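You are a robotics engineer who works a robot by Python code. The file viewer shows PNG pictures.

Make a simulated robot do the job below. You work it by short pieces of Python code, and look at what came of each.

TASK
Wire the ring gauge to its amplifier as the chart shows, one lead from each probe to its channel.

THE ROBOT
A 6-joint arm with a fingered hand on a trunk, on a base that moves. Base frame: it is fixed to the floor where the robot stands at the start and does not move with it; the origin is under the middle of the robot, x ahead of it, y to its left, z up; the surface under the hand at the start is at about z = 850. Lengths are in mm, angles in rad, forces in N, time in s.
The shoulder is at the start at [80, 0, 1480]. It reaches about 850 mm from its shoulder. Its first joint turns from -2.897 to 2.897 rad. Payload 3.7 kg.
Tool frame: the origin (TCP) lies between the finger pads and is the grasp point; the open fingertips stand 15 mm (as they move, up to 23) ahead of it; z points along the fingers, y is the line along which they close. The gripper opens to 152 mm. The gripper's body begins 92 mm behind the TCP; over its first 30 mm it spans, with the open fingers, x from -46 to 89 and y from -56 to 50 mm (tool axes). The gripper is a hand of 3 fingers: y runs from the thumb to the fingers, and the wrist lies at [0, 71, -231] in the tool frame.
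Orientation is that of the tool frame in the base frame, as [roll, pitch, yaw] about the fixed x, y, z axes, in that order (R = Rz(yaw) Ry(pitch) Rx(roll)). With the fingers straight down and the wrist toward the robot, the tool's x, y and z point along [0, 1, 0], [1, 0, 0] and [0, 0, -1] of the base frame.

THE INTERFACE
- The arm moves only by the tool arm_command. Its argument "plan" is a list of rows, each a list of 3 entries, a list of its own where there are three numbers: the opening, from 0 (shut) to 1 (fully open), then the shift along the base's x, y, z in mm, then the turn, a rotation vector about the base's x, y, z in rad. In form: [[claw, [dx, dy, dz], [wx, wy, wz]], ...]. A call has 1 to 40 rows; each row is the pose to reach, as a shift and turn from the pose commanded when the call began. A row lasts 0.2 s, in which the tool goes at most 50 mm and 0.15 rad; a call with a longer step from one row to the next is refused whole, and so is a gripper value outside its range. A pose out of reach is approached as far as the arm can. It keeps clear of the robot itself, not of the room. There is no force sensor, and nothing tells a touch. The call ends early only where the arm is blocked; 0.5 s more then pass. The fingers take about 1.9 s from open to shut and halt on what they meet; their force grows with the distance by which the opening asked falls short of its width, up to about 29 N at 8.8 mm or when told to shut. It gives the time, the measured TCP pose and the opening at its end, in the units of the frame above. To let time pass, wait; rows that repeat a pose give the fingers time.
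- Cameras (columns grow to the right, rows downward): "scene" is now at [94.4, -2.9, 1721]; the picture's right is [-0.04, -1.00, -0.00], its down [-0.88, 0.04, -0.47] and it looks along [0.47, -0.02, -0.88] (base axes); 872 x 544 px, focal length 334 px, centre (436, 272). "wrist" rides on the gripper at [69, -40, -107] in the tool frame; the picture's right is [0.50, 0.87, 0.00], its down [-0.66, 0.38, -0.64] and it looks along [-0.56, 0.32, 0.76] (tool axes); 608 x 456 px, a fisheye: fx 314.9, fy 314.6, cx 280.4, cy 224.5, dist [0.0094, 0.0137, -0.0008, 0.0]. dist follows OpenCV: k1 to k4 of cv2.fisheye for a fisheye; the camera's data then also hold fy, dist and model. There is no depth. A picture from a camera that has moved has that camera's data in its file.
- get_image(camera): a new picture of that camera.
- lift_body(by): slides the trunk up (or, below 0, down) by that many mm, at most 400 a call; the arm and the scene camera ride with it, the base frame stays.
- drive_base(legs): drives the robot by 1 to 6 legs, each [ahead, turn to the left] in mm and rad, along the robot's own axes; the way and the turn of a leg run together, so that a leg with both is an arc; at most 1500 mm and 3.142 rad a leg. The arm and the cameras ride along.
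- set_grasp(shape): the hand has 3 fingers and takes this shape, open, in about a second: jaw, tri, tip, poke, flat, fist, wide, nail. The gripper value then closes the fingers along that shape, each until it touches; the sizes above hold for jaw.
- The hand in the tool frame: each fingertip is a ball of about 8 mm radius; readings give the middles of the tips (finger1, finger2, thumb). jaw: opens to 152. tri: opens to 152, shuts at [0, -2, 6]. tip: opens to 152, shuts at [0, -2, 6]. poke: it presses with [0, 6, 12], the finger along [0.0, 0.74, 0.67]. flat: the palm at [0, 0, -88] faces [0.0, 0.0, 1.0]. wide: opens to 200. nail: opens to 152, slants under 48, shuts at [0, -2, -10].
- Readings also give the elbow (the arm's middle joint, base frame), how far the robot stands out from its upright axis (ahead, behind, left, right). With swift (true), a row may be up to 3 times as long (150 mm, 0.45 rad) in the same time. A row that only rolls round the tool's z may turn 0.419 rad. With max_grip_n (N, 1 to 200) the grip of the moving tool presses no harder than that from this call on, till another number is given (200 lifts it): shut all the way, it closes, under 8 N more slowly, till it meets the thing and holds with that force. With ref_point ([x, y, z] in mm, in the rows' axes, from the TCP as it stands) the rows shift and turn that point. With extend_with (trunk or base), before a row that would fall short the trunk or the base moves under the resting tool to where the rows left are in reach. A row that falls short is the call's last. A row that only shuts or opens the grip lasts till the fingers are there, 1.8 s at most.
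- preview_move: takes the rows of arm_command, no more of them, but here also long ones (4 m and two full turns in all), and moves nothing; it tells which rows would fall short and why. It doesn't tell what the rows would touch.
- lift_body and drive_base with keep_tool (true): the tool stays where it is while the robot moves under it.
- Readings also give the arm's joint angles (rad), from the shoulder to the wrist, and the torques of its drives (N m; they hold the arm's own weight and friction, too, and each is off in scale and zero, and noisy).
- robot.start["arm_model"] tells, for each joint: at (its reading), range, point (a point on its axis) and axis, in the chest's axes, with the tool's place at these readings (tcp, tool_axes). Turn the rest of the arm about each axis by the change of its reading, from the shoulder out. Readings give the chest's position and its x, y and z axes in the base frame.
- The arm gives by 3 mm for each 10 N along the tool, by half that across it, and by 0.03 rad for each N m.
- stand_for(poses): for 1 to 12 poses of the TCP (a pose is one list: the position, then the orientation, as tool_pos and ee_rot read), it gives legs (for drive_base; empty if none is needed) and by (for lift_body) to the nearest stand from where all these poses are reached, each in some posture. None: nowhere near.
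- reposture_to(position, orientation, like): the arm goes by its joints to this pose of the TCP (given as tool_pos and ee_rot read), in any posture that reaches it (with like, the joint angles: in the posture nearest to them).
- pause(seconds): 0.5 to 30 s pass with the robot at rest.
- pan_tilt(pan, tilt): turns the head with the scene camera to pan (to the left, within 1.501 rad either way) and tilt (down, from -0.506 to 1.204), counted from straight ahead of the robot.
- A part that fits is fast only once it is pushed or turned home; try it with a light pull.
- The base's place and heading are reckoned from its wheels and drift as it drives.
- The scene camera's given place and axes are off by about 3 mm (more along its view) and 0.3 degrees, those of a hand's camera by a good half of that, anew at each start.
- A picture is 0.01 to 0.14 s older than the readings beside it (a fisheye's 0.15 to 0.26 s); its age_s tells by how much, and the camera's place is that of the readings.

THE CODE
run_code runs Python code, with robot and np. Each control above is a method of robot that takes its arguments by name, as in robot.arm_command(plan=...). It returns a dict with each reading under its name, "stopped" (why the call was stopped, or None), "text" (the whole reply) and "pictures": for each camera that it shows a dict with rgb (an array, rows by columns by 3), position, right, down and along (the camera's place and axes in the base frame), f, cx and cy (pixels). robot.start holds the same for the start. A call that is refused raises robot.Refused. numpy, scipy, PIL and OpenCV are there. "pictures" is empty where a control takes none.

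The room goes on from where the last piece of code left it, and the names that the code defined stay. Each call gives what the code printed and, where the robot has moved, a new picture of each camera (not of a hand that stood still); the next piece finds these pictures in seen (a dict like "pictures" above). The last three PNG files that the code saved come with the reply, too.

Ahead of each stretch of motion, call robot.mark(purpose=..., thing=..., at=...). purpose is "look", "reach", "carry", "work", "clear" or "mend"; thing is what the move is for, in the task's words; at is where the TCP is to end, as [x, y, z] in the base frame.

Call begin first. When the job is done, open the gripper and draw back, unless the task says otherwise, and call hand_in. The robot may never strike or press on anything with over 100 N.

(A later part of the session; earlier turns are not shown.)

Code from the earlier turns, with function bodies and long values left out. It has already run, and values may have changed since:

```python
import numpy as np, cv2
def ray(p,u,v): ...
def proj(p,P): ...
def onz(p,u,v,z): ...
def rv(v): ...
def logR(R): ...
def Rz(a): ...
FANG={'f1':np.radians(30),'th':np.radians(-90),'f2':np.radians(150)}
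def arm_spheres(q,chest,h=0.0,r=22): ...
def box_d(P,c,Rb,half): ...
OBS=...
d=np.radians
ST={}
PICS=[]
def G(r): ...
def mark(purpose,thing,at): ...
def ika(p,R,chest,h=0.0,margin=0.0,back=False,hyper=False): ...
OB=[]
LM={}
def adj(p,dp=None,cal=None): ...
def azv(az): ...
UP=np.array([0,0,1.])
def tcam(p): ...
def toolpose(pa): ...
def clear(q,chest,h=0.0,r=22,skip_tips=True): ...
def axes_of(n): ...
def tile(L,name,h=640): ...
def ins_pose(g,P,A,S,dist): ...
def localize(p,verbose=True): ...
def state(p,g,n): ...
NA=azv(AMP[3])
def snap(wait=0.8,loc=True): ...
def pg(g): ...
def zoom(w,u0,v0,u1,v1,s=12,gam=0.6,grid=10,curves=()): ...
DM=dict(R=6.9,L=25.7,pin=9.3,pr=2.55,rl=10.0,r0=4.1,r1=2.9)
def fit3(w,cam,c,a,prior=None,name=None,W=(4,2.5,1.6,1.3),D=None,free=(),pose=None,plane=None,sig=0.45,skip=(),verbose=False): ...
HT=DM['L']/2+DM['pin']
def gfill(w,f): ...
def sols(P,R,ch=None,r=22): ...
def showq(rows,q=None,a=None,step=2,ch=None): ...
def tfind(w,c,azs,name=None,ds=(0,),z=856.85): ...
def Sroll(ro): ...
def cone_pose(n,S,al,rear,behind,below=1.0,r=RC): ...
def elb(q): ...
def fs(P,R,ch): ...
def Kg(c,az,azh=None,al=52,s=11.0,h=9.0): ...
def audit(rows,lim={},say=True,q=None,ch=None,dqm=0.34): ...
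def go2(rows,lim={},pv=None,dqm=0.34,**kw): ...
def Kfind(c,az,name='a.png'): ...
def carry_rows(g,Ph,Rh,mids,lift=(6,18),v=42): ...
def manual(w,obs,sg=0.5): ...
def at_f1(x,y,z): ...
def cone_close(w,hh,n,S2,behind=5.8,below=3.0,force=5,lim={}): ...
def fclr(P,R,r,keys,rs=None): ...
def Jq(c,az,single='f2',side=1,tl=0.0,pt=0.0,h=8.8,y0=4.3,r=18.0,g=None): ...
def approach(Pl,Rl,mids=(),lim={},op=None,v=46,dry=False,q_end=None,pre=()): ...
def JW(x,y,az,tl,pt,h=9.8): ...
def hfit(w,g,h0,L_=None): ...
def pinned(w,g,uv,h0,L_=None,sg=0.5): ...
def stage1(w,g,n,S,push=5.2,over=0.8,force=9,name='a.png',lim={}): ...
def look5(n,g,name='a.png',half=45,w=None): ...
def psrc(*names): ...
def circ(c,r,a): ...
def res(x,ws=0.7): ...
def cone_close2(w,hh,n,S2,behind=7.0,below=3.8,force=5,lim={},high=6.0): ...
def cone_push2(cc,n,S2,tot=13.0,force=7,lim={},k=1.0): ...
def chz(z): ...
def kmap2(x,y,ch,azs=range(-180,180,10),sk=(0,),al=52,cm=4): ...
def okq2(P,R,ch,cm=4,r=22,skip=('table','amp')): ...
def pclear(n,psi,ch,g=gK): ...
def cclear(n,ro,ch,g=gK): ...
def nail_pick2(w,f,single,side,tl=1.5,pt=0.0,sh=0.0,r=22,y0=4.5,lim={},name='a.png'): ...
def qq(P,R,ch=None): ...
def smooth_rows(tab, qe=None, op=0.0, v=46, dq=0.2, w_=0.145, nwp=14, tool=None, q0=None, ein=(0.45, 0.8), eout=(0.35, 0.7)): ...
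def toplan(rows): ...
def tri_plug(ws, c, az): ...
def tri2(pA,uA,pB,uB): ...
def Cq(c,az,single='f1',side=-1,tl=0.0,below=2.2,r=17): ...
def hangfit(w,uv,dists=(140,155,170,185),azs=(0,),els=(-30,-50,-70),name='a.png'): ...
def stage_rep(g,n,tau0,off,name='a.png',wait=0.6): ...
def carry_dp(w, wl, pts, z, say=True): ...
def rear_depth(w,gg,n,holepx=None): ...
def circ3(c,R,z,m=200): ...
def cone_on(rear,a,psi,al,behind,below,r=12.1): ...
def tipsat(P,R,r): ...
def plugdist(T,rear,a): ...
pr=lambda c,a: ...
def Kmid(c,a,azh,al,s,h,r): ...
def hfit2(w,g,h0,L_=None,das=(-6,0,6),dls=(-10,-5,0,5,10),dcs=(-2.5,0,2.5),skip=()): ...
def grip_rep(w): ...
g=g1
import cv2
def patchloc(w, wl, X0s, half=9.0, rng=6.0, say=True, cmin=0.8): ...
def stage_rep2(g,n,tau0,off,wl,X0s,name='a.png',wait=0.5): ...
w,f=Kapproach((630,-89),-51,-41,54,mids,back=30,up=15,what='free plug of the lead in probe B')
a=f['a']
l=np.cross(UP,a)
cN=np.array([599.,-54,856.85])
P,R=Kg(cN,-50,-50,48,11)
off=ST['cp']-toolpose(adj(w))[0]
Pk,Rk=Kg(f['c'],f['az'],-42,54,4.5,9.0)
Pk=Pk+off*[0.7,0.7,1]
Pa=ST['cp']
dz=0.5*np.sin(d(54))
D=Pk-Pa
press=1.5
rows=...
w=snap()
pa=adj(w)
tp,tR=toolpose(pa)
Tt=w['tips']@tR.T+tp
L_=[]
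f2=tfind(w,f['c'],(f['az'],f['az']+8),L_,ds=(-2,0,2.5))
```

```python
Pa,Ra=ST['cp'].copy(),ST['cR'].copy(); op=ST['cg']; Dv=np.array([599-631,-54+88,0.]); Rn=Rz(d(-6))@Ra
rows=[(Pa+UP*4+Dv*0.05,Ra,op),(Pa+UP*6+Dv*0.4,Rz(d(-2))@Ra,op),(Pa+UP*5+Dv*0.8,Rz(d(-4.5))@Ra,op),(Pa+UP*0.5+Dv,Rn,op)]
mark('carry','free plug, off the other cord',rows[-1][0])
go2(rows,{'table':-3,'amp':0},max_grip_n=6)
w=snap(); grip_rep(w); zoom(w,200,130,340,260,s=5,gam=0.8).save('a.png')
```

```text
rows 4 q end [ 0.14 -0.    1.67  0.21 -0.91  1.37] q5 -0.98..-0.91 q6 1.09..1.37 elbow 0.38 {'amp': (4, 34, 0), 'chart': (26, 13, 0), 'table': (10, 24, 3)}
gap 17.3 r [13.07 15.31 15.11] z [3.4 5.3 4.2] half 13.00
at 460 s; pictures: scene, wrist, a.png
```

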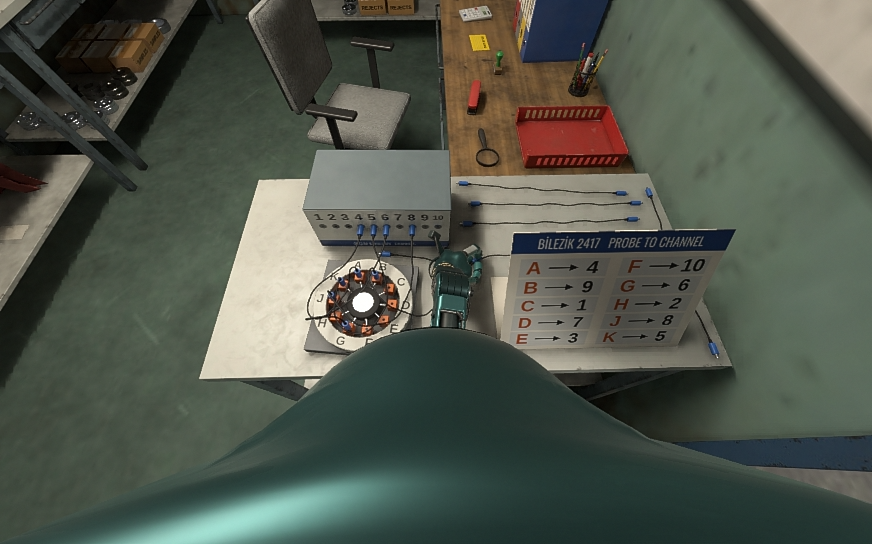

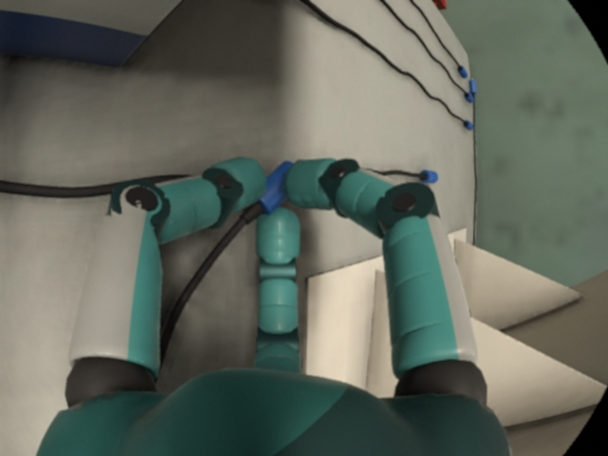

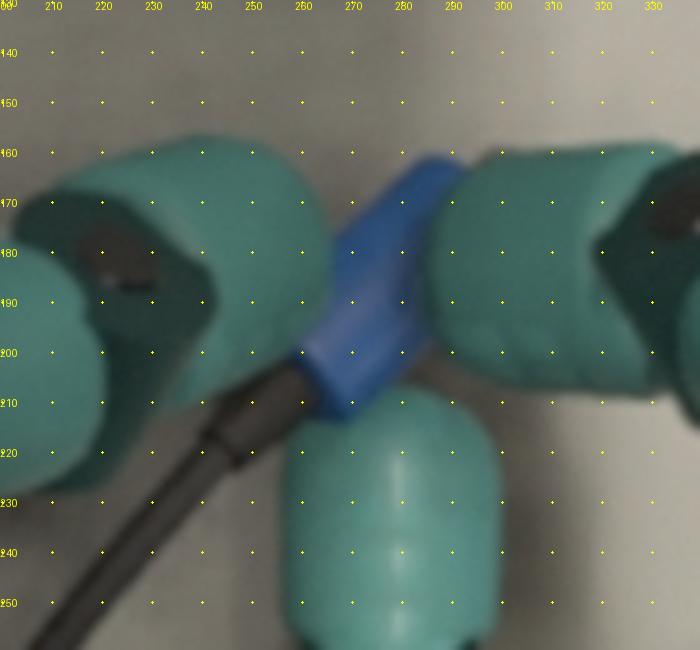

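```python
Pa,Ra=ST['cp'].copy(),ST['cR'].copy(); cN=np.array([599.,-54,856.85])
Pk,Rk=Kg(cN,-51,-51,48,11); Pl=Pk-Rk[:,2]*8+UP*8
rows=[(Pa+UP*1.0,Ra,G(18)),(Pa+UP*4,Ra,G(22)),((Pa+UP*4+Pl)/2,rv(logR(Rk@Ra.T)*0.5)@Ra,G(22)),(Pl,Rk,G(22))]
mark('reach','free plug of the lead in probe B',Pk)
go2(rows,{'table':-3,'amp':0},max_grip_n=7)
w,f=Kfind(cN,-51)
```

```text
rows 4 q end [ 0.15  0.05  1.73  0.21 -1.09  1.48] q5 -1.09..-0.92 q6 1.37..1.48 elbow 0.38 {'amp': (14, 34, 3), 'table': (10, 24, 0)}
{'c': array([595.92, -55.15, 856.85]), 'a': array([ 0.75, -0.66,  0.  ]), 'n': 57, 'inl': 35.86533953457966, 'rms': 0.52, 'az': -41.364479498775545, 'sd': array([0.2, 0.4])} cmd-tool [ 2.43 -0.74  1.02]
at 461 s; pictures: scene, wrist, a.png
```

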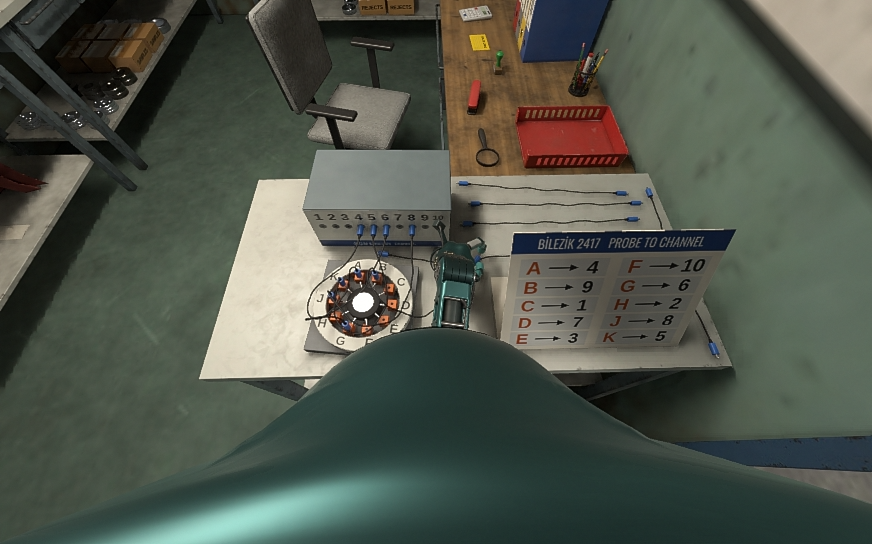

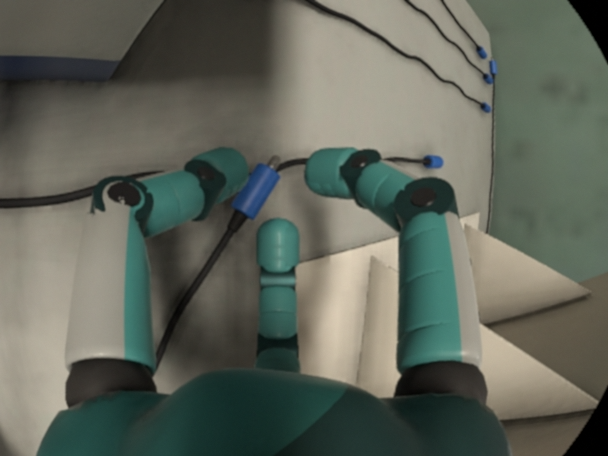

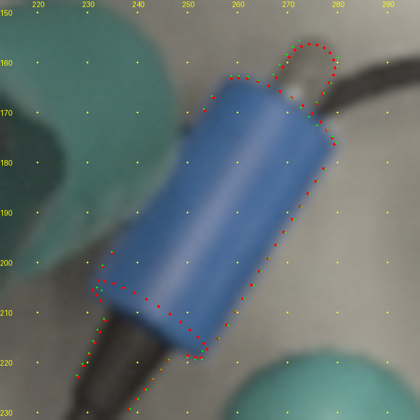

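```python
pa=adj(w); L_=[]
pr_=lambda c,a:np.array([((c-a*12.85)[2]-856.85)/0.5])
f3=fit3(w,pa,f['c']+UP*1.5,f['a']*0.99+UP*0.13,prior=pr_,name=L_,pose=toolpose(pa),W=(3,2,1.4)); print(f3); tile(L_,'a.png',h=420)
a=azv(d(f3['az'])); l=np.cross(UP,a)
for uv in [(10,203),(60,198),(100,188),(150,173),(280,167),(290,162.5),(305,161),(400,160)]:
    X=onz(pa,*uv,851.7); print(uv,np.round(X,1),'s,lat',np.round([(X-f3['c'])@a+12.85,(X-f3['c'])@l],1))
zoom(w,120,120,340,260,s=6,gam=0.6).save('b.png')
```

```text
{'c': array([595.97, -53.92, 858.33]), 'a': array([ 0.79, -0.61,  0.1 ]), 'n': 74, 'inl': 66.61428492578963, 'rms': 0.31, 'az': -37.633324966398504, 'sd': array([0.5, 1. ])}
(10, 203) [603.7  59.1 851.7] s,lat [-50.   94.2]
(60, 198) [602.8  37.9 851.7] s,lat [-37.9  76.9]
(100, 188) [604.7  20.5 851.7] s,lat [-25.7  64.3]
(150, 173) [608.8  -2.3 851.7] s,lat [-8.5 48.7]
(280, 167) [607.3 -76.1 851.7] s,lat [ 35.4 -10.6]
(290, 162.5) [609.7 -83.6 851.7] s,lat [ 41.8 -15.2]
(305, 161) [610.3 -95.7 851.7] s,lat [ 49.7 -24.3]
(400, 160) [ 610.8 -212.5  851.7] s,lat [ 121.5 -116.5]
at 461 s; pictures: a.png, b.png
```

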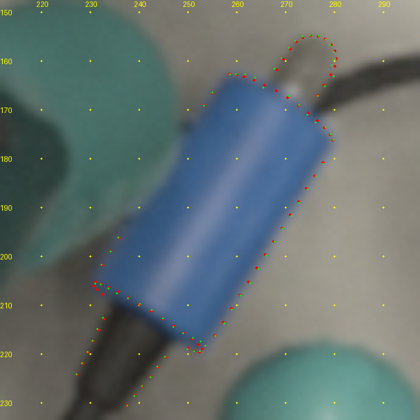

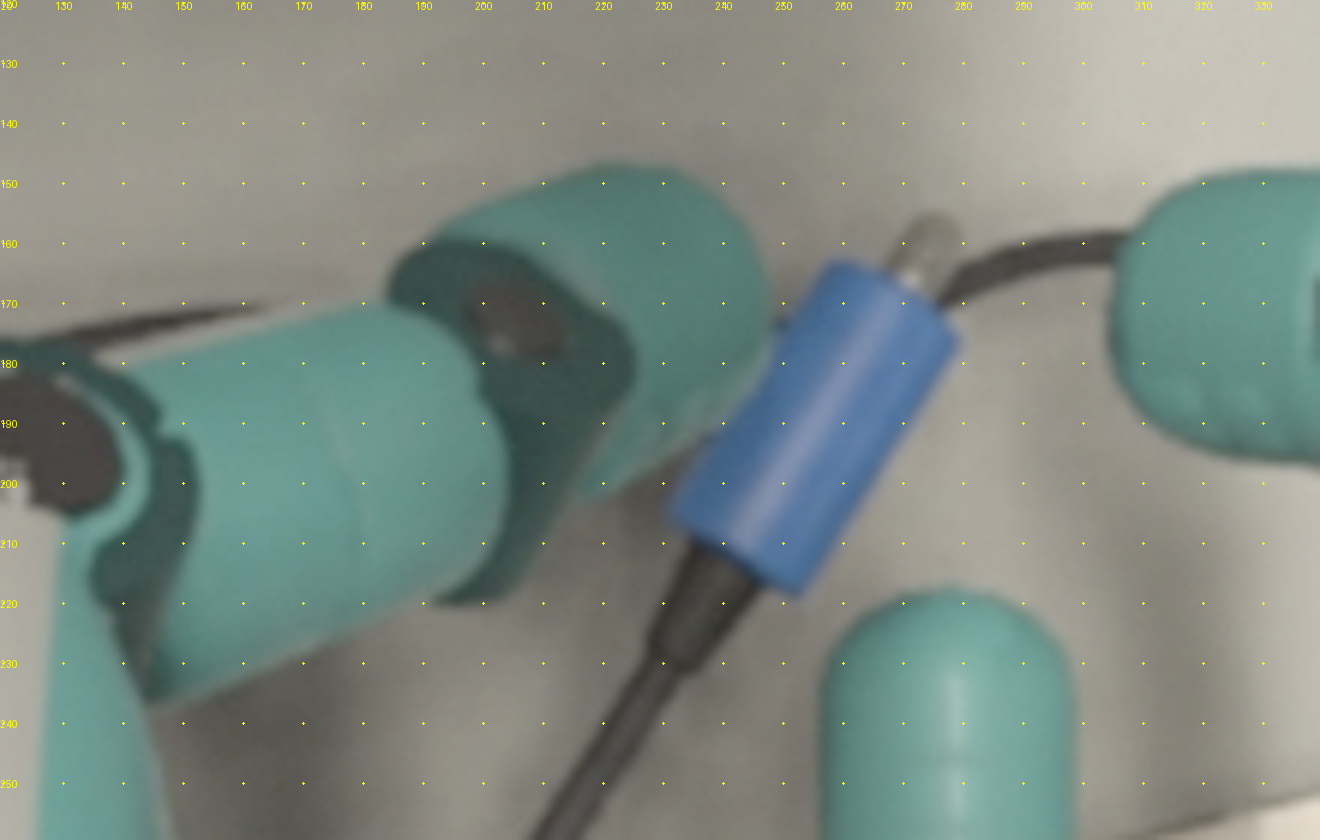

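```python
off=ST['cp']-toolpose(adj(w))[0]; off[2]=0.5; cF=np.r_[f3['c'][:2],856.85]; azF=f3['az']
Pk,Rk=Kg(cF,azF,azF-2,48,11,8.8); Pk=Pk+off*[0.7,0.7,1]; a=azv(d(azF)); Pa,Ra=ST['cp'].copy(),ST['cR'].copy(); print((Pk-Pa)@a,(Pk-Pa))
Rm_=rv(logR(Rk@Ra.T)*0.55)@Ra
rows=[((Pa+Pk-a*14)/2+UP*1,Rm_,G(22)),(Pk-a*14+UP*1,Rk,G(22)),(Pk-a*8,Rk,G(22)),(Pk,Rk,G(22))]
go2(rows,{'table':-3,'amp':0},max_grip_n=7)
w=snap(); pa=adj(w); L_=[]
f3=fit3(w,pa,f3['c'],f3['a'],prior=pr_,name=L_,pose=toolpose(pa),W=(4,2.5,1.4)); print(f3); tile(L_,'a.png',h=420)
tp,tR=toolpose(pa); Tt=w['tips']@tR.T+tp; a=azv(d(f3['az'])); print(((Tt-f3['c'])@np.stack([a,np.cross(UP,a),UP],1)).ravel(),ST['cp']-tp)
zoom(w,120,120,340,260,s=6,gam=0.6).save('b.png')
```

```text
4.961332176781263 [  2.21  -5.26 -13.05]
rows 4 q end [ 0.26  0.04  1.69  0.42 -1.14  1.13] q5 -1.15..-1.12 q6 1.13..1.30 elbow 0.39 {'amp': (28, 34, 0), 'table': (17, 24, 2)}
{'c': array([597.7 , -55.61, 858.15]), 'a': array([ 0.79, -0.61,  0.1 ]), 'n': 82, 'inl': 70.69160257207787, 'rms': 0.34, 'az': -37.457267278179664, 'sd': array([0.5, 0.8])}
[ 16.61  -0.11  25.98  -7.35 -18.9    0.67  -4.55  18.43   0.65] [ 1.48 -0.14  0.59]
at 462 s; pictures: scene, wrist, a.png, b.png
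```

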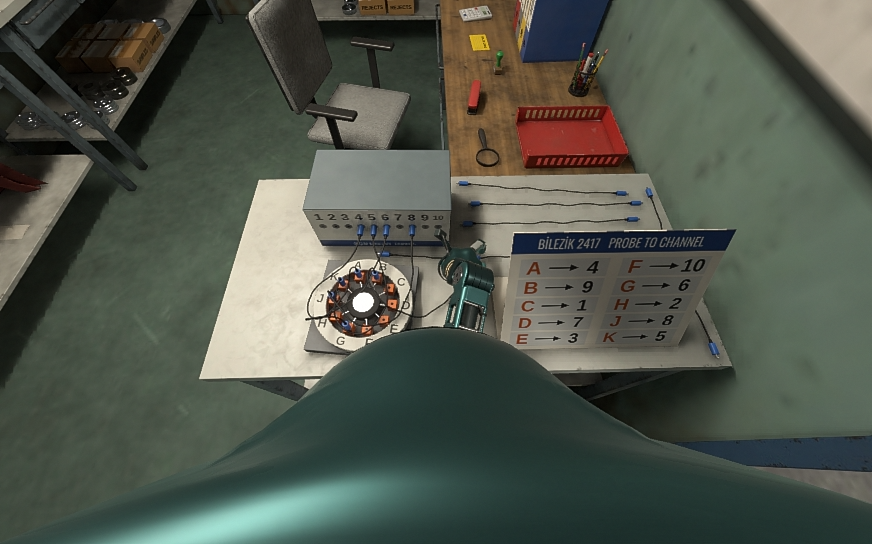

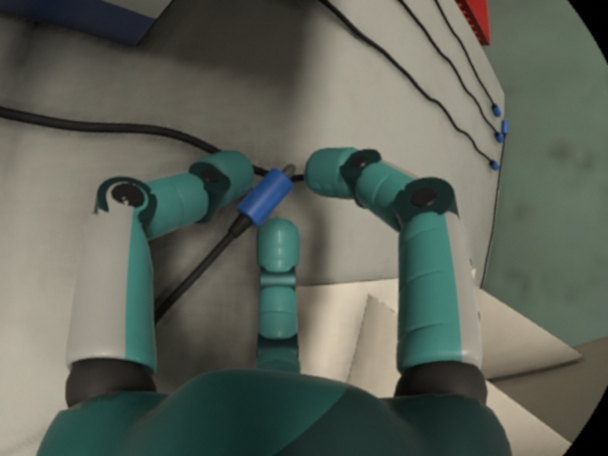

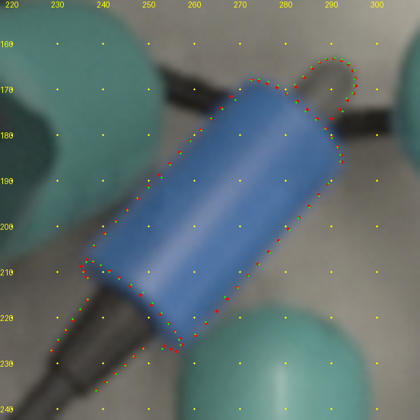

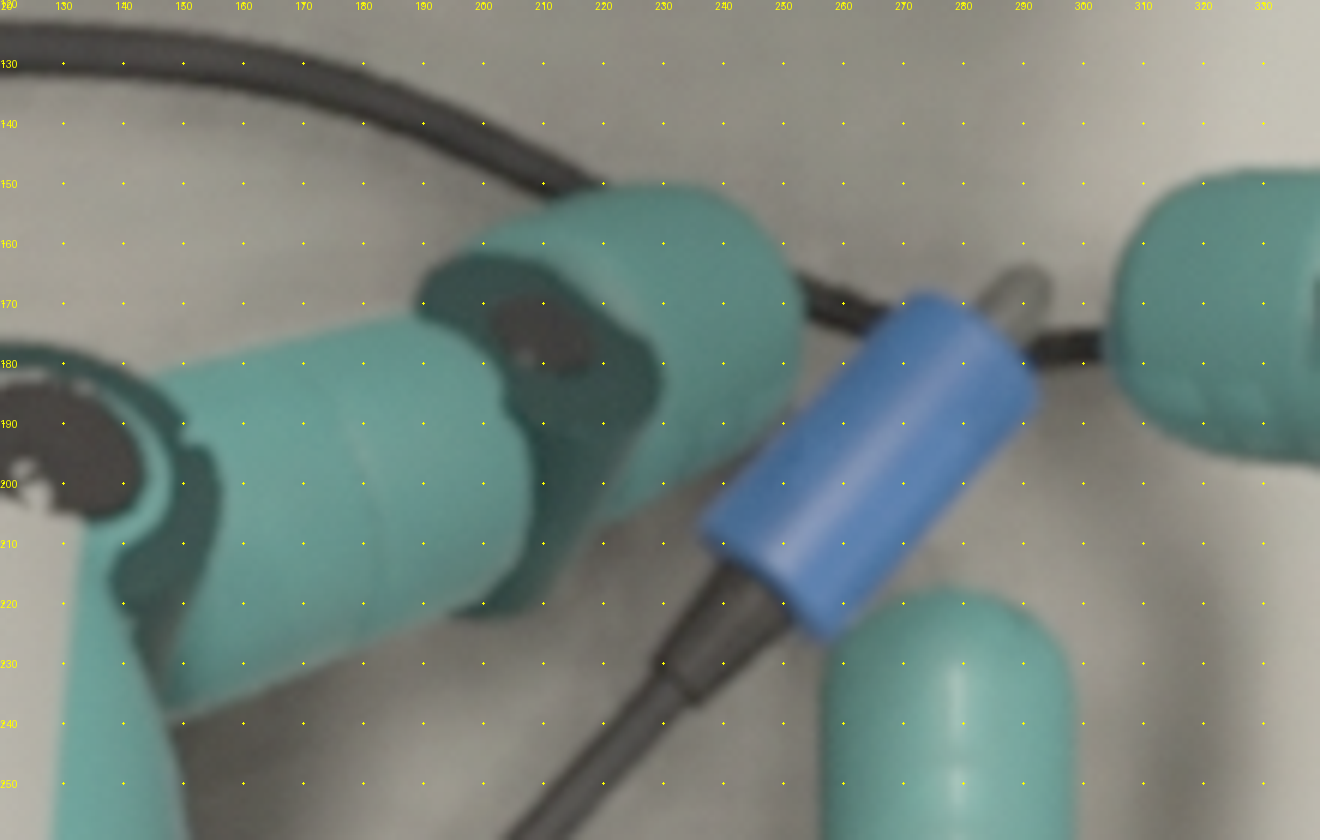

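```python
off=ST['cp']-toolpose(adj(w))[0]; off[2]=0.5
rows=[]
for al_,s_v,h_,r_,op_ in ((46.5,8.5,0.6,19.5,19.5),(45,10,-0.5,17,17),(44,11,-1.6,15.2,12.4)):
    P,R=Kmid(f3['c'],f3['a'],f3['az']-1,al_,s_v,h_,r_); rows.append((P+off,R,G(op_)))
print([np.round(r_[0]-ST['cp'],1) for r_ in rows])
go2(rows,{'table':-3,'amp':0},max_grip_n=8)
w=snap(); grip_rep(w); pa=adj(w); tp,tR=toolpose(pa); L_=[]
f4=fit3(w,pa,f3['c'],f3['a'],prior=lambda c,a:np.r_[((c-a*12.85)[2]-856.85)/1.0,(a-f3['a'])/0.08],name=L_,pose=toolpose(pa),W=(4,2.5,1.4)); print(f4); tile(L_,'a.png',h=420)
g=gfill(w,dict(c=tR.T@(f4['c']-tp),a=tR.T@f4['a'])); pg(g); print(g['fingers'].ravel(), ST['cp']-tp)
```

```text
[array([ 1.1, -1.1, -2. ]), array([ 1.9, -1.6, -3.9]), array([ 2.3, -1.9, -5.5])]
rows 3 q end [ 0.29  0.09  1.66  0.46 -1.23  1.12] q5 -1.23..-1.18 q6 1.11..1.12 elbow 0.45 {'amp': (22, 34, 2), 'chart': (21, 13, 2), 'table': (16, 24, 0)}
gap 22.6 r [11.4  14.62 15.1 ] z [1.6 3.7 4. ] half 12.64
{'c': array([598.5 , -54.19, 858.59]), 'a': array([ 0.8 , -0.59,  0.11]), 'n': 40, 'inl': 32.67548711215848, 'rms': 0.41, 'az': -36.34216437075701, 'sd': array([0.9, 1.6])}
Traceback (most recent call last):
  File "code393", line 9, in <module>
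    g=gfill(w,dict(c=tR.T@(f4['c']-tp),a=tR.T@f4['a'])); pg(g); print(g['fingers'].ravel(), ST['cp']-tp)
                                                         ~~^^^
  File "code82", line 11, in pg
    def pg(g): print('c',g['c'],'a',g['a'],'tip',g['tip'],'rms',g['rms'],g['n'],'alpha',g['alpha'],'fing',g['fingers'].ravel())
                                                                ~^^^^^^^
KeyError: 'rms'
at 463 s; pictures: scene, wrist, a.png
```

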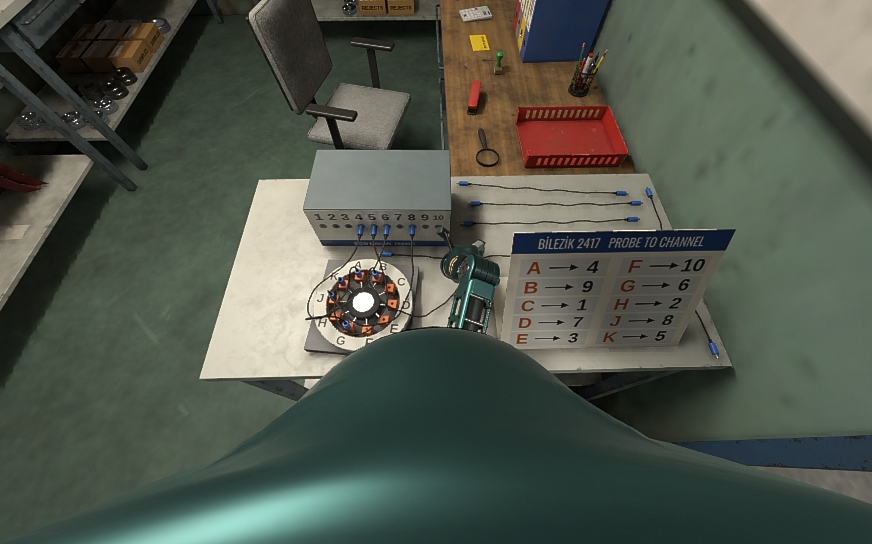

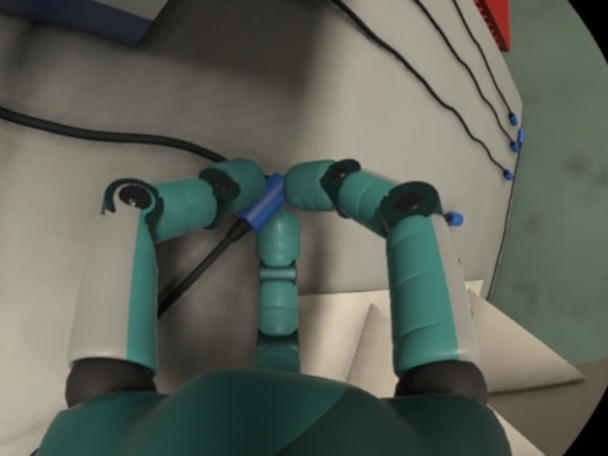

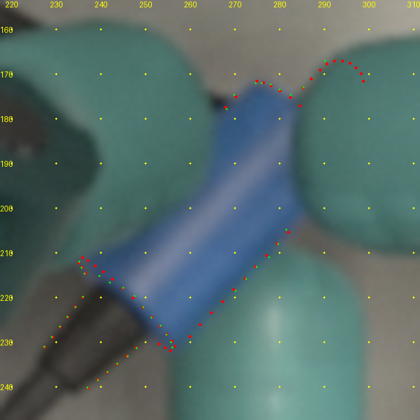

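```python
g['rms']=0.4; g['n']=40; pg(g); g['h']=float(g['fingers'][1:,2].mean()); print(ST['cp']-tp,g['h'])
n='s9'
for ro in (15,21,27,33,40): print(ro,cclear(n,ro,ST['chest'],g))
S=Sroll(27); Ph,Rh=ins_pose(g,LM[n],NA,S,11); print(Ph,fs(Ph,Rh,ST['chest']),LM[n],NA)
tip0=tp+tR@g['tip']; print(tip0)
rows=carry_rows(g,Ph,Rh,[(0.25,(600,-45,905)),(0.65,(600,25,950)),(0.92,tuple(LM[n]-NA*26+UP*4))],lift=(5,14))
showq(rows,a=g['a']); audit(rows,{'table':-3})
```

```text
c [-5.84 -3.32  7.14] a [0.7  0.37 0.61] tip [ 9.8   4.91 20.9 ] rms 0.4 40 alpha 37.9 fing [ 10.84  -1.    15.49  -3.43 -12.16   1.98  -2.32  13.1    1.86]
[ 0.61 -1.57 -2.29] 1.9202558904591487
15 ([3, 2, 4], -6)
21 ([5, 1, 5], -6)
27 ([7, 2, 6], -7)
33 ([8, 2, 8], -7)
40 ([10, 4, 10], -7)
[619.88  73.04 952.81] [ 0.37  0.26  1.62  1.12 -1.76  0.92] (-21, 'chart', 13) [652.6   75.22 944.11] [ 1.   -0.07  0.  ]
[616.44 -67.38 860.99]
0 [599. -56. 871.] [ 0.29  0.09  1.67  0.46 -1.24  1.13] z [ 0.5 -0.4 -0.7] az -36 el 6
2 [585. -45. 898.] [ 0.34  0.04  1.82  0.55 -1.35  1.11] z [ 0.6 -0.4 -0.7] az -34 el 5
4 [582.   3. 945.] [ 0.38  0.02  1.96  0.78 -1.52  1.04] z [ 0.7 -0.1 -0.7] az -24 el 6
6 [584.  55. 957.] [ 0.37  0.06  1.92  0.97 -1.65  0.97] z [ 0.7  0.1 -0.7] az -12 el 5
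8 [614.  76. 954.] [ 0.36  0.22  1.68  1.1  -1.75  0.93] z [ 0.7  0.3 -0.7] az -4 el 1
9 [620.  73. 953.] [ 0.37  0.26  1.62  1.12 -1.76  0.92] z [ 0.6  0.3 -0.7] az -3 el 0
rows 10 q end [ 0.37  0.26  1.62  1.12 -1.76  0.92] q5 -1.76..-1.24 q6 0.92..1.15 elbow 0.42 {'amp': (7, 19, 9), 'chart': (-21, 13, 9), 'table': (21, 24, 0), 'plugs': (11, 22, 8)}
Traceback (most recent call last):
  File "code394", line 7, in <module>
    showq(rows,a=g['a']); audit(rows,{'table':-3})
                          ~~~~~^^^^^^^^^^^^^^^^^^^
  File "code195", line 15, in audit
    if bad: raise RuntimeError('audit: '+'; '.join(bad))
            ^^^^^^^^^^^^^^^^^^^^^^^^^^^^^^^^^^^^^^^^^^^^
RuntimeError: audit: chart (-21, 13, 9)
at 463 s; pictures: none, as the robot has not moved
```

```python
def cscan(n,ros,g,ch=None,al=62):
    ch=ST['chest'] if ch is None else ch
    for ro in ros:
        o=[]
        for P,R,r in ((*ins_pose(g,LM[n],NA,Sroll(ro),-3),14),(*cone_pose(n,Sroll(ro),al,LM[n]-NA*(DM['L']+6),6,3),23),(*cone_pose(n,Sroll(ro),al,LM[n]-NA*DM['L'],4,1.5),12)):
            s=[q for q in ika(P,R,ch,ST['h'],margin=0.04) if abs(q[3])<2.2 and q[2]>0.2 and elb(q)>0.02]
            if not s: o.append('--'); continue
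            c=clear(s[0],ch,ST['h'],r=r); o.append('p%d/%d a%d/%d c%d/%d q5 %.2f'%(*c['plugs'],*c['amp'],*c['chart'],s[0][4]))
        print(ro,' | '.join(o))
cscan('s9',(-45,-35,-27,-15,0,8,15,21,27),g)
print(np.round(arm_spheres(ST['q'],ST['chest'],ST['h'],14)[8:17]))
```

```text
-45 p2/23 a-7/19 c187/29 q5 -1.78 | p7/34 a17/17 c163/29 q5 -1.37 | p9/17 a14/17 c171/29 q5 -1.37
-35 p-2/23 a-7/19 c181/29 q5 -1.80 | p12/17 a17/17 c161/29 q5 -1.36 | p11/23 a14/17 c167/31 q5 -1.36
-27 p-5/23 a-7/19 c169/12 q5 -1.80 | p13/22 a17/17 c151/13 q5 -1.35 | p8/23 a14/17 c149/13 q5 -1.35
-15 p-6/23 a-6/18 c130/12 q5 -1.80 | p9/22 a17/17 c120/13 q5 -1.34 | p5/23 a14/17 c118/13 q5 -1.34
0 p-3/23 a-6/18 c77/13 q5 -1.78 | p5/22 a17/17 c83/13 q5 -1.33 | p3/23 a14/17 c80/13 q5 -1.33
8 p0/23 a-6/18 c46/13 q5 -1.77 | p3/22 a17/17 c63/13 q5 -1.34 | p3/23 a14/17 c60/13 q5 -1.34
15 p3/23 a-6/18 c19/13 q5 -1.76 | p2/22 a17/17 c47/13 q5 -1.35 | p4/23 a14/17 c44/13 q5 -1.34
21 p5/23 a-6/19 c-3/13 q5 -1.75 | p1/22 a17/17 c34/13 q5 -1.35 | p5/23 a14/17 c30/13 q5 -1.35
27 p7/22 a-7/19 c-22/13 q5 -1.74 | p2/22 a17/17 c22/13 q5 -1.37 | p6/23 a14/17 c18/13 q5 -1.36
[[ 244.   49. 1048.   48.]
 [ 286.   35. 1050.   48.]
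 [ 328.   21. 1052.   48.]
 [ 369.    7. 1054.   48.]
 [ 411.   -7. 1056.   48.]
 [ 453.  -21. 1058.   48.]
 [ 453.  -21. 1058.   45.]
 [ 473.  -12. 1031.   45.]
 [ 494.   -3. 1004.   45.]]
at 463 s; pictures: none, as the robot has not moved
```

```python
S=Sroll(16); Ph,Rh=ins_pose(g,LM[n],NA,S,11)
rows=carry_rows(g,Ph,Rh,[(0.25,(602,-45,905)),(0.65,(606,20,945)),(0.92,tuple(LM[n]-NA*24+UP*2))],lift=(5,14))
showq(rows,a=g['a'])
mark('carry','plug to channel 9',Ph)
go2(rows,{'table':-3},max_grip_n=8)
w,g2=look5(n,g); grip_rep(w)
```

```text
0 [599. -56. 871.] [ 0.29  0.09  1.67  0.46 -1.24  1.13] z [ 0.5 -0.4 -0.7] az -36 el 6
2 [586. -45. 900.] [ 0.32  0.04  1.82  0.52 -1.35  1.12] z [ 0.6 -0.4 -0.7] az -34 el 6
4 [585.  11. 947.] [ 0.33  0.04  1.98  0.72 -1.55  1.05] z [ 0.7 -0.2 -0.7] az -22 el 6
6 [599.  68. 954.] [ 0.27  0.13  1.89  0.86 -1.7   1.  ] z [ 0.7  0.1 -0.7] az -8 el 3
8 [620.  75. 953.] [ 0.28  0.25  1.74  0.93 -1.77  0.98] z [ 0.6  0.2 -0.8] az -3 el 0
rows 9 q end [ 0.28  0.25  1.74  0.93 -1.77  0.98] q5 -1.77..-1.24 q6 0.98..1.15 elbow 0.43 {'amp': (8, 19, 8), 'chart': (16, 13, 8), 'table': (21, 24, 0), 'plugs': (10, 22, 7)}
lm ['s7', 'C']
scores [(32.9, 42), (32.9, 42), (32.8, 42), (32.8, 42), (32.8, 41), (32.7, 42)]
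c [-5.61 -3.9   7.7 ] a [0.64 0.38 0.67] tip [ 8.74  4.61 22.65] rms 0.4 36 alpha 41.9 fing [  9.9   -0.36  14.78  -3.38 -12.91   2.25  -2.64  13.15   1.64]
   sd [0.8 1.6]
tip: depth -13.94  right 0.33  down/near 3.39 | tilt 1.1 4.8 deg | cmd-tool [3.04 0.32 1.14]
gap 19.3 r [10.43 14.62 15.7 ] z [3.3 3.7 4.8] half 13.04
at 465 s; pictures: scene, wrist, a.png
```

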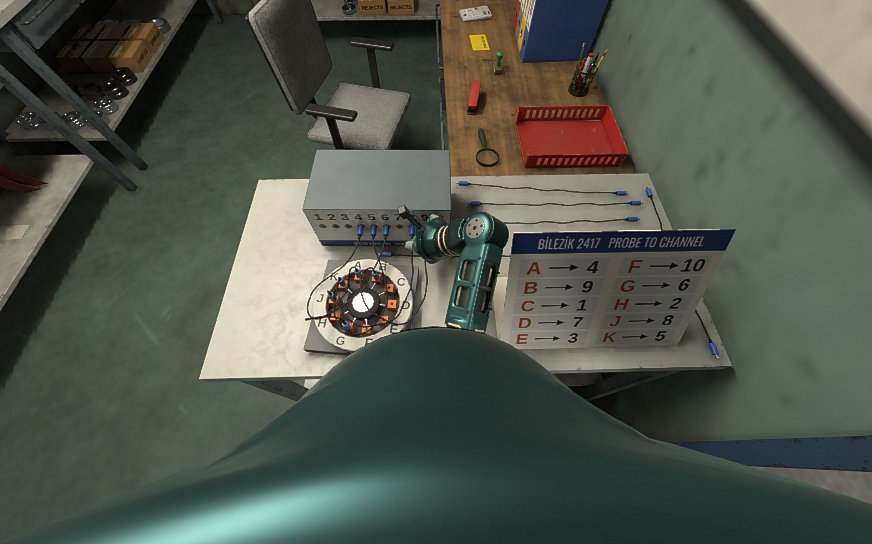

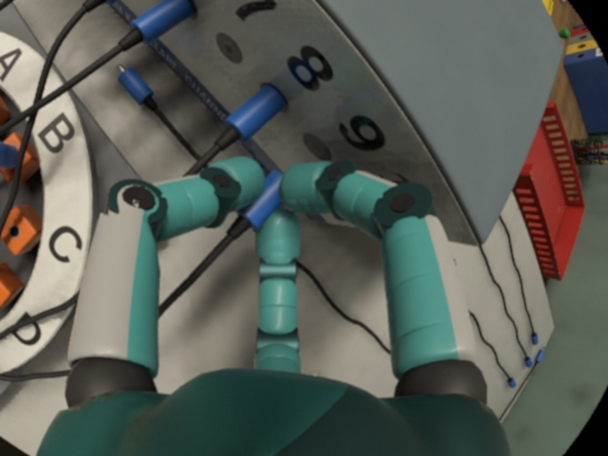

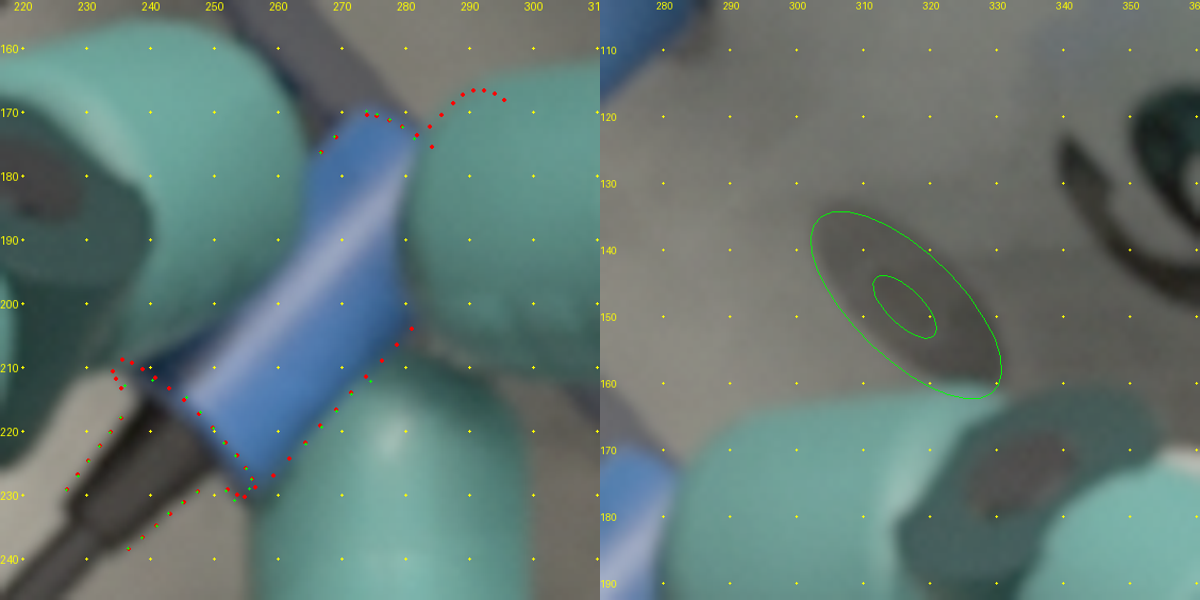

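```python
g=g2; manual(w,{'s9':proj(adj(w),LM['s9'])+[-0.2,-0.5]}); state(w,g,n); wl9=w
tau0=ST['r']['joint torques']
w,g3,off=stage1(w,g,n,S,push=5.2,over=0.8,force=11,lim={'plugs':-1}); grip_rep(w)
```

```text
loc ['s7', 'C', 's9'] [-0.58  0.26 -1.59] [ 0.8  0.8 -5.8] res [0.75 0.17 0.13]
tip: depth -14.07  right 0.47  down/near 3.35 | tilt 1.2 4.8 deg | cmd-tool [3.19 0.42 1.11]
ray [ 0.4  -0.25 -0.88] turn [-0.6 -4.8  1.2]
rows 6 q end [ 0.28  0.26  1.68  0.93 -1.71  0.87] q5 -1.73..-1.71 q6 0.87..0.89 elbow 0.63 {'amp': (-10, 18, 5), 'chart': (11, 13, 4), 'plugs': (4, 23, 3)}
Traceback (most recent call last):
  File "code397", line 3, in <module>
    w,g3,off=stage1(w,g,n,S,push=5.2,over=0.8,force=11,lim={'plugs':-1}); grip_rep(w)
             ~~~~~~^^^^^^^^^^^^^^^^^^^^^^^^^^^^^^^^^^^^^^^^^^^^^^^^^^^^^
  File "code263", line 4, in stage1
    go2(rows,{**{'amp':-9,'ring':-7,'plugs':0},**lim},pv=False,max_grip_n=force)
    ~~~^^^^^^^^^^^^^^^^^^^^^^^^^^^^^^^^^^^^^^^^^^^^^^^^^^^^^^^^^^^^^^^^^^^^^^^^^
  File "code195", line 18, in go2
    audit(rows,lim,dqm=dqm); return run(rows,pv=(len(rows)>6 if pv is None else pv),quiet=True,**kw)
    ~~~~~^^^^^^^^^^^^^^^^^^
  File "code195", line 15, in audit
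    if bad: raise RuntimeError('audit: '+'; '.join(bad))
            ^^^^^^^^^^^^^^^^^^^^^^^^^^^^^^^^^^^^^^^^^^^^
RuntimeError: audit: amp (-10, 18, 5)
at 465 s; pictures: none, as the robot has not moved
```

```python
w,g3,off=stage1(w,g,n,S,push=5.0,over=0.8,force=11,lim={'plugs':-1,'amp':-11}); grip_rep(w)
```

```text
ray [ 0.4  -0.25 -0.88] turn [-0.6 -4.8  1.2]
rows 6 q end [ 0.28  0.26  1.68  0.93 -1.71  0.87] q5 -1.73..-1.71 q6 0.87..0.89 elbow 0.63 {'amp': (-10, 18, 5), 'chart': (11, 13, 4), 'plugs': (4, 23, 3)}
lm ['s7'] force [11.42 -1.24  2.48] lag [6.61 0.06 1.69]
c [-6.83 -3.65  8.73] a [0.65 0.38 0.66] tip [ 7.69  4.91 23.49] rms 0.49 33 alpha 41.2 fing [  7.98   0.35  14.87  -1.27 -11.99   2.98  -2.86  11.82   3.19]
slip 0.0
tip: depth 0.40  right 0.47  down/near 0.03 | tilt -0.1 -1.4 deg | cmd-tool [ 9.77 -0.09 -0.58]
gap 15.4 r [ 8.06 13.99 13.93] z [2.8 5.6 4.5] half 11.93
at 467 s; pictures: scene, wrist, a.png
```

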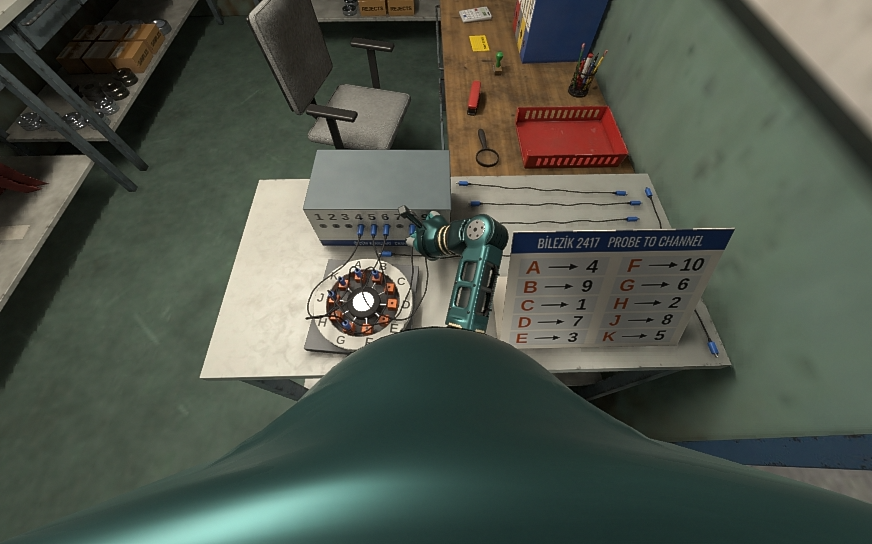

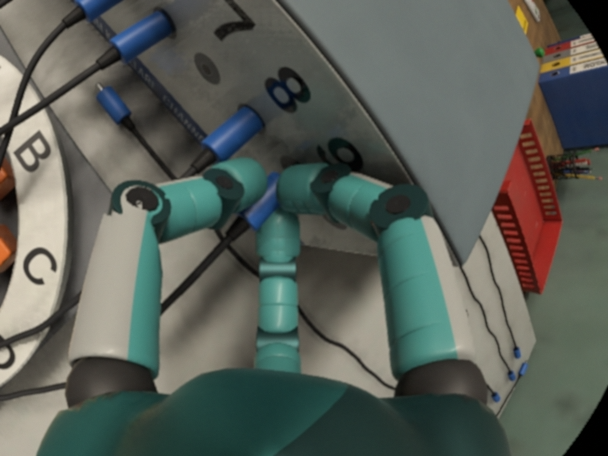

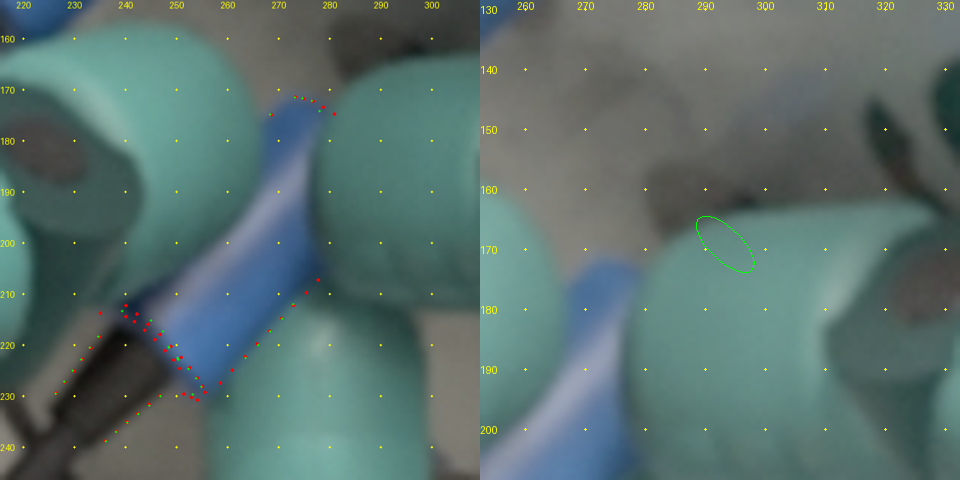

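```python
for i,p in enumerate(PICS):
    if 'tips' not in p or p['rgb'].shape[1]!=608: continue
    try: tp,tR=toolpose(adj(p))
    except Exception as e: continue
    T=p['tips']@tR.T+tp
    for k in ('s4','s5','s6','s8','s9'):
        ax,ay,nn=axes_of(k); m=(T[1:].mean(0)-LM[k])@np.stack([nn,ax,ay],1)
        if m[0]<32 and np.hypot(m[1],m[2])<9 and 30<np.degrees(np.arcsin(-tR[:,2]@nn))<52:
            print(i,k,'pair',np.round(m,1),'f1 dist %.1f'%((T[0]-LM[k])@nn),'r',np.round(np.hypot(*p['tips'][:,:2].T),1),'z',p['tips'][:,2],'alpha %.0f'%np.degrees(np.arcsin(-tR[:,2]@nn)))
```

```text
25 s4 pair [31.7  3.2 -2.1] f1 dist 21.7 r [10.3 15.2 13.7] z [4.  5.8 6.9] alpha 47
26 s4 pair [25.8  1.1 -2.8] f1 dist 15.8 r [10.3 15.2 13.7] z [4.  5.8 6.9] alpha 47
27 s4 pair [25.  -0.2 -3.5] f1 dist 16.5 r [ 7.5 14.5 13.7] z [2.6 5.  4.8] alpha 47
28 s4 pair [24.   0.5 -5.5] f1 dist 22.2 r [ 1.9 12.6 10.7] z [-1.   4.6  3.9] alpha 47
29 s4 pair [23.7  1.5 -5.4] f1 dist 23.1 r [ 0.6 12.6 10.7] z [-1.3  4.6  3.9] alpha 47
30 s4 pair [29.3  1.7 -6.5] f1 dist 25.5 r [ 3.5 11.3 11.2] z [2.  5.7 4.5] alpha 47
94 s5 pair [25.8  2.7 -4. ] f1 dist 23.0 r [ 3.9 13.8 13.6] z [0.  5.1 4.9] alpha 51
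140 s6 pair [20.4  1.3 -2.6] f1 dist 12.5 r [ 6.6 14.2 14.2] z [2.4 5.  5.8] alpha 44
167 s8 pair [21.5  2.6 -5.8] f1 dist 11.6 r [ 8.7 14.  14.1] z [2.7 4.5 4.5] alpha 45
248 s9 pair [24.1  1.4 -2.3] f1 dist 14.4 r [ 8.1 14.  13.9] z [2.8 5.6 4.5] alpha 42
at 467 s; pictures: none, as the robot has not moved
```

```python
def patchloc2(w,wl,Xs,half=9.0,rng=6.0,say=True,cmin=0.8):
    # like patchloc; Xs: (point, normal)
    w.pop('dp',None); OB[:]=[o for o in OB if not(o[0] is w and o[1].startswith('_'))]; st=0.25
    def ortho(p,X0,hf,e1,e2):
        gx=np.arange(-hf,hf+1e-6,st); GX,GY=np.meshgrid(gx,gx); X=X0+GX.ravel()[:,None]*e1+GY.ravel()[:,None]*e2; m=proj(adj(p),X).astype(np.float32)
        return cv2.remap(p['rgb'].astype(np.float32).mean(2),m[:,0].reshape(GX.shape),m[:,1].reshape(GX.shape),cv2.INTER_LINEAR)
    obs=[]
    for i,(X0,nn) in enumerate(Xs):
        X0=np.asarray(X0,float); e1,e2=(np.array([1.,0,0]),np.array([0,1.,0])) if abs(nn[2])>0.9 else (np.cross(nn,UP),UP)
        C=cv2.matchTemplate(ortho(w,X0,half+rng,e1,e2),ortho(wl,X0,half,e1,e2),cv2.TM_CCOEFF_NORMED); iy,ix=np.unravel_index(C.argmax(),C.shape); dl=np.array([ix*st-rng,iy*st-rng])
        if say: print(np.round(X0,1),'corr %.2f'%C.max(),dl)
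        if C.max()>cmin and np.abs(dl).max()<rng-0.1: obs.append((i,X0,proj(adj(w),X0+dl[0]*e1+dl[1]*e2)))
    for i,X0,uv in obs: LM['_%d'%i]=X0; OB.append((w,'_%d'%i,uv[0],uv[1],0.5))
    localize(w,say); OB[:]=[o for o in OB if not o[1].startswith('_')]
    for i,_,_ in obs: LM.pop('_%d'%i)
def onface(p,u,v):
    pa=adj(p); r=ray(pa,u,v); o=np.asarray(pa['position']); return o+r*((LM['s7']-o)@NA)/(r@NA)
X9=[(onface(wl9,310,67),NA),(onz(adj(wl9),56,135,894),UP),(onz(adj(wl9),66,243,894),UP)]
patchloc2(w,wl9,X9)
state(w,g3,n); state(w,g,n); tp,tR=toolpose(adj(w)); T=w['tips']@tR.T+tp; ax,ay,nn=axes_of(n); print((T-LM[n])@np.stack([nn,ax,ay],1))
m=proj(adj(w),LM[n]); tc=tcam(w)
cur=[(proj(adj(w),circ(LM[n],3,nn)),(0,255,0)),(proj(adj(w),circ(LM[n],9,nn)),(0,255,0))]+[(proj(tc,circ(g_['c']+g_['a']*(HT-2.55),2.55,g_['c']-np.array(tc['position']))),c_) for g_,c_ in ((g3,(255,0,0)),)]
zoom(w,225,135,345,245,s=9,gam=0.5,curves=cur).save('a.png')
```

```text
[654.8 107.6 983.6] corr 0.99 [-0.75  2.5 ]
[571.8 186.9 894. ] corr 1.00 [1.5 1.5]
[529.1 141.  894. ] corr 1.00 [1.25 1.25]
loc ['s7', '_0', '_1', '_2'] [-1.18 -0.55 -0.74] [-2.6  1.7  0.8] res [0.95 0.37 0.13 0.11]
tip: depth 0.90  right 0.17  down/near 0.22 | tilt -0.1 -1.4 deg | cmd-tool [ 9.25 -0.36 -0.41]
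tip: depth 0.88  right -0.28  down/near -1.08 | tilt -0.2 -0.7 deg | cmd-tool [ 9.25 -0.36 -0.41]
[[ 13.85   3.98 -13.82]
 [ 22.73  12.56   1.23]
 [ 24.53 -10.26  -5.52]]
at 467 s; pictures: a.png
```

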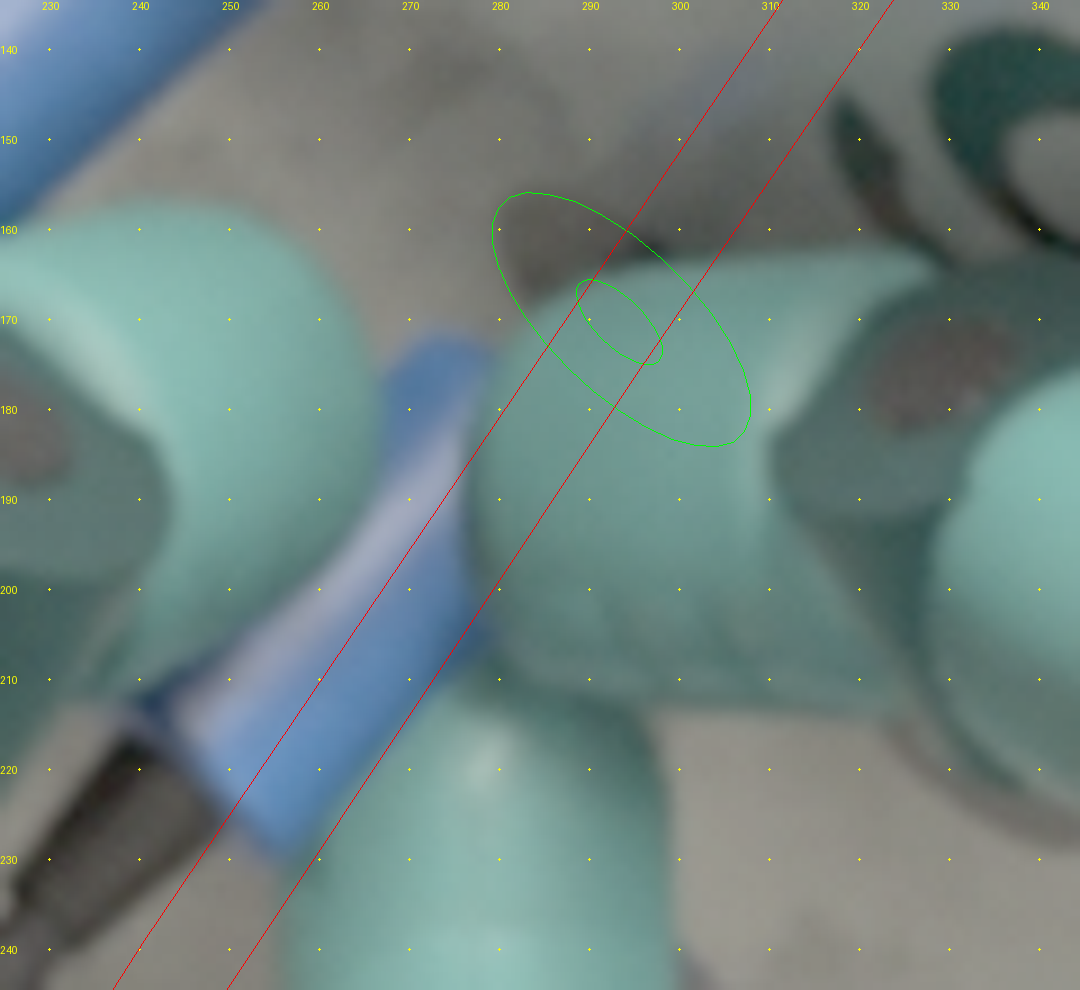

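```python
def hub(p,uv,lat=8.5):
    tc=tcam(p); e=np.array([np.cos(FANG['f1']),np.sin(FANG['f1']),0]); l=np.cross(UP,e); o=np.asarray(tc['position']); sg=np.sign(o@l); r=ray(tc,*uv); X=o+r*((sg*lat-o@l)/(r@l)); X=X-l*sg*lat
    return X,(X@e,X[2])
for i,k in ((248,'s9'),(167,'s8'),(140,'s6')):
    p=PICS[i]; zoom(p,260,140,430,240,s=5,gam=0.6).save({'s9':'a.png','s8':'b.png','s6':'c.png'}[k])
X,rz=hub(w,(330,176)); print(X,rz,(tp+tR@X-LM[n])@nn)
X,rz=hub(w,(397,203),10); print(X,rz,(tp+tR@X-LM[n])@nn)
```

```text
[ 23.85  13.77 -10.42] (np.float64(27.534191195629727), np.float64(-10.422843468788244)) 8.413132282502268
[ 39.14  22.6  -41.03] (np.float64(45.19457486821743), np.float64(-41.026790766938944)) 16.04301998794757
at 467 s; pictures: a.png, b.png, c.png
```

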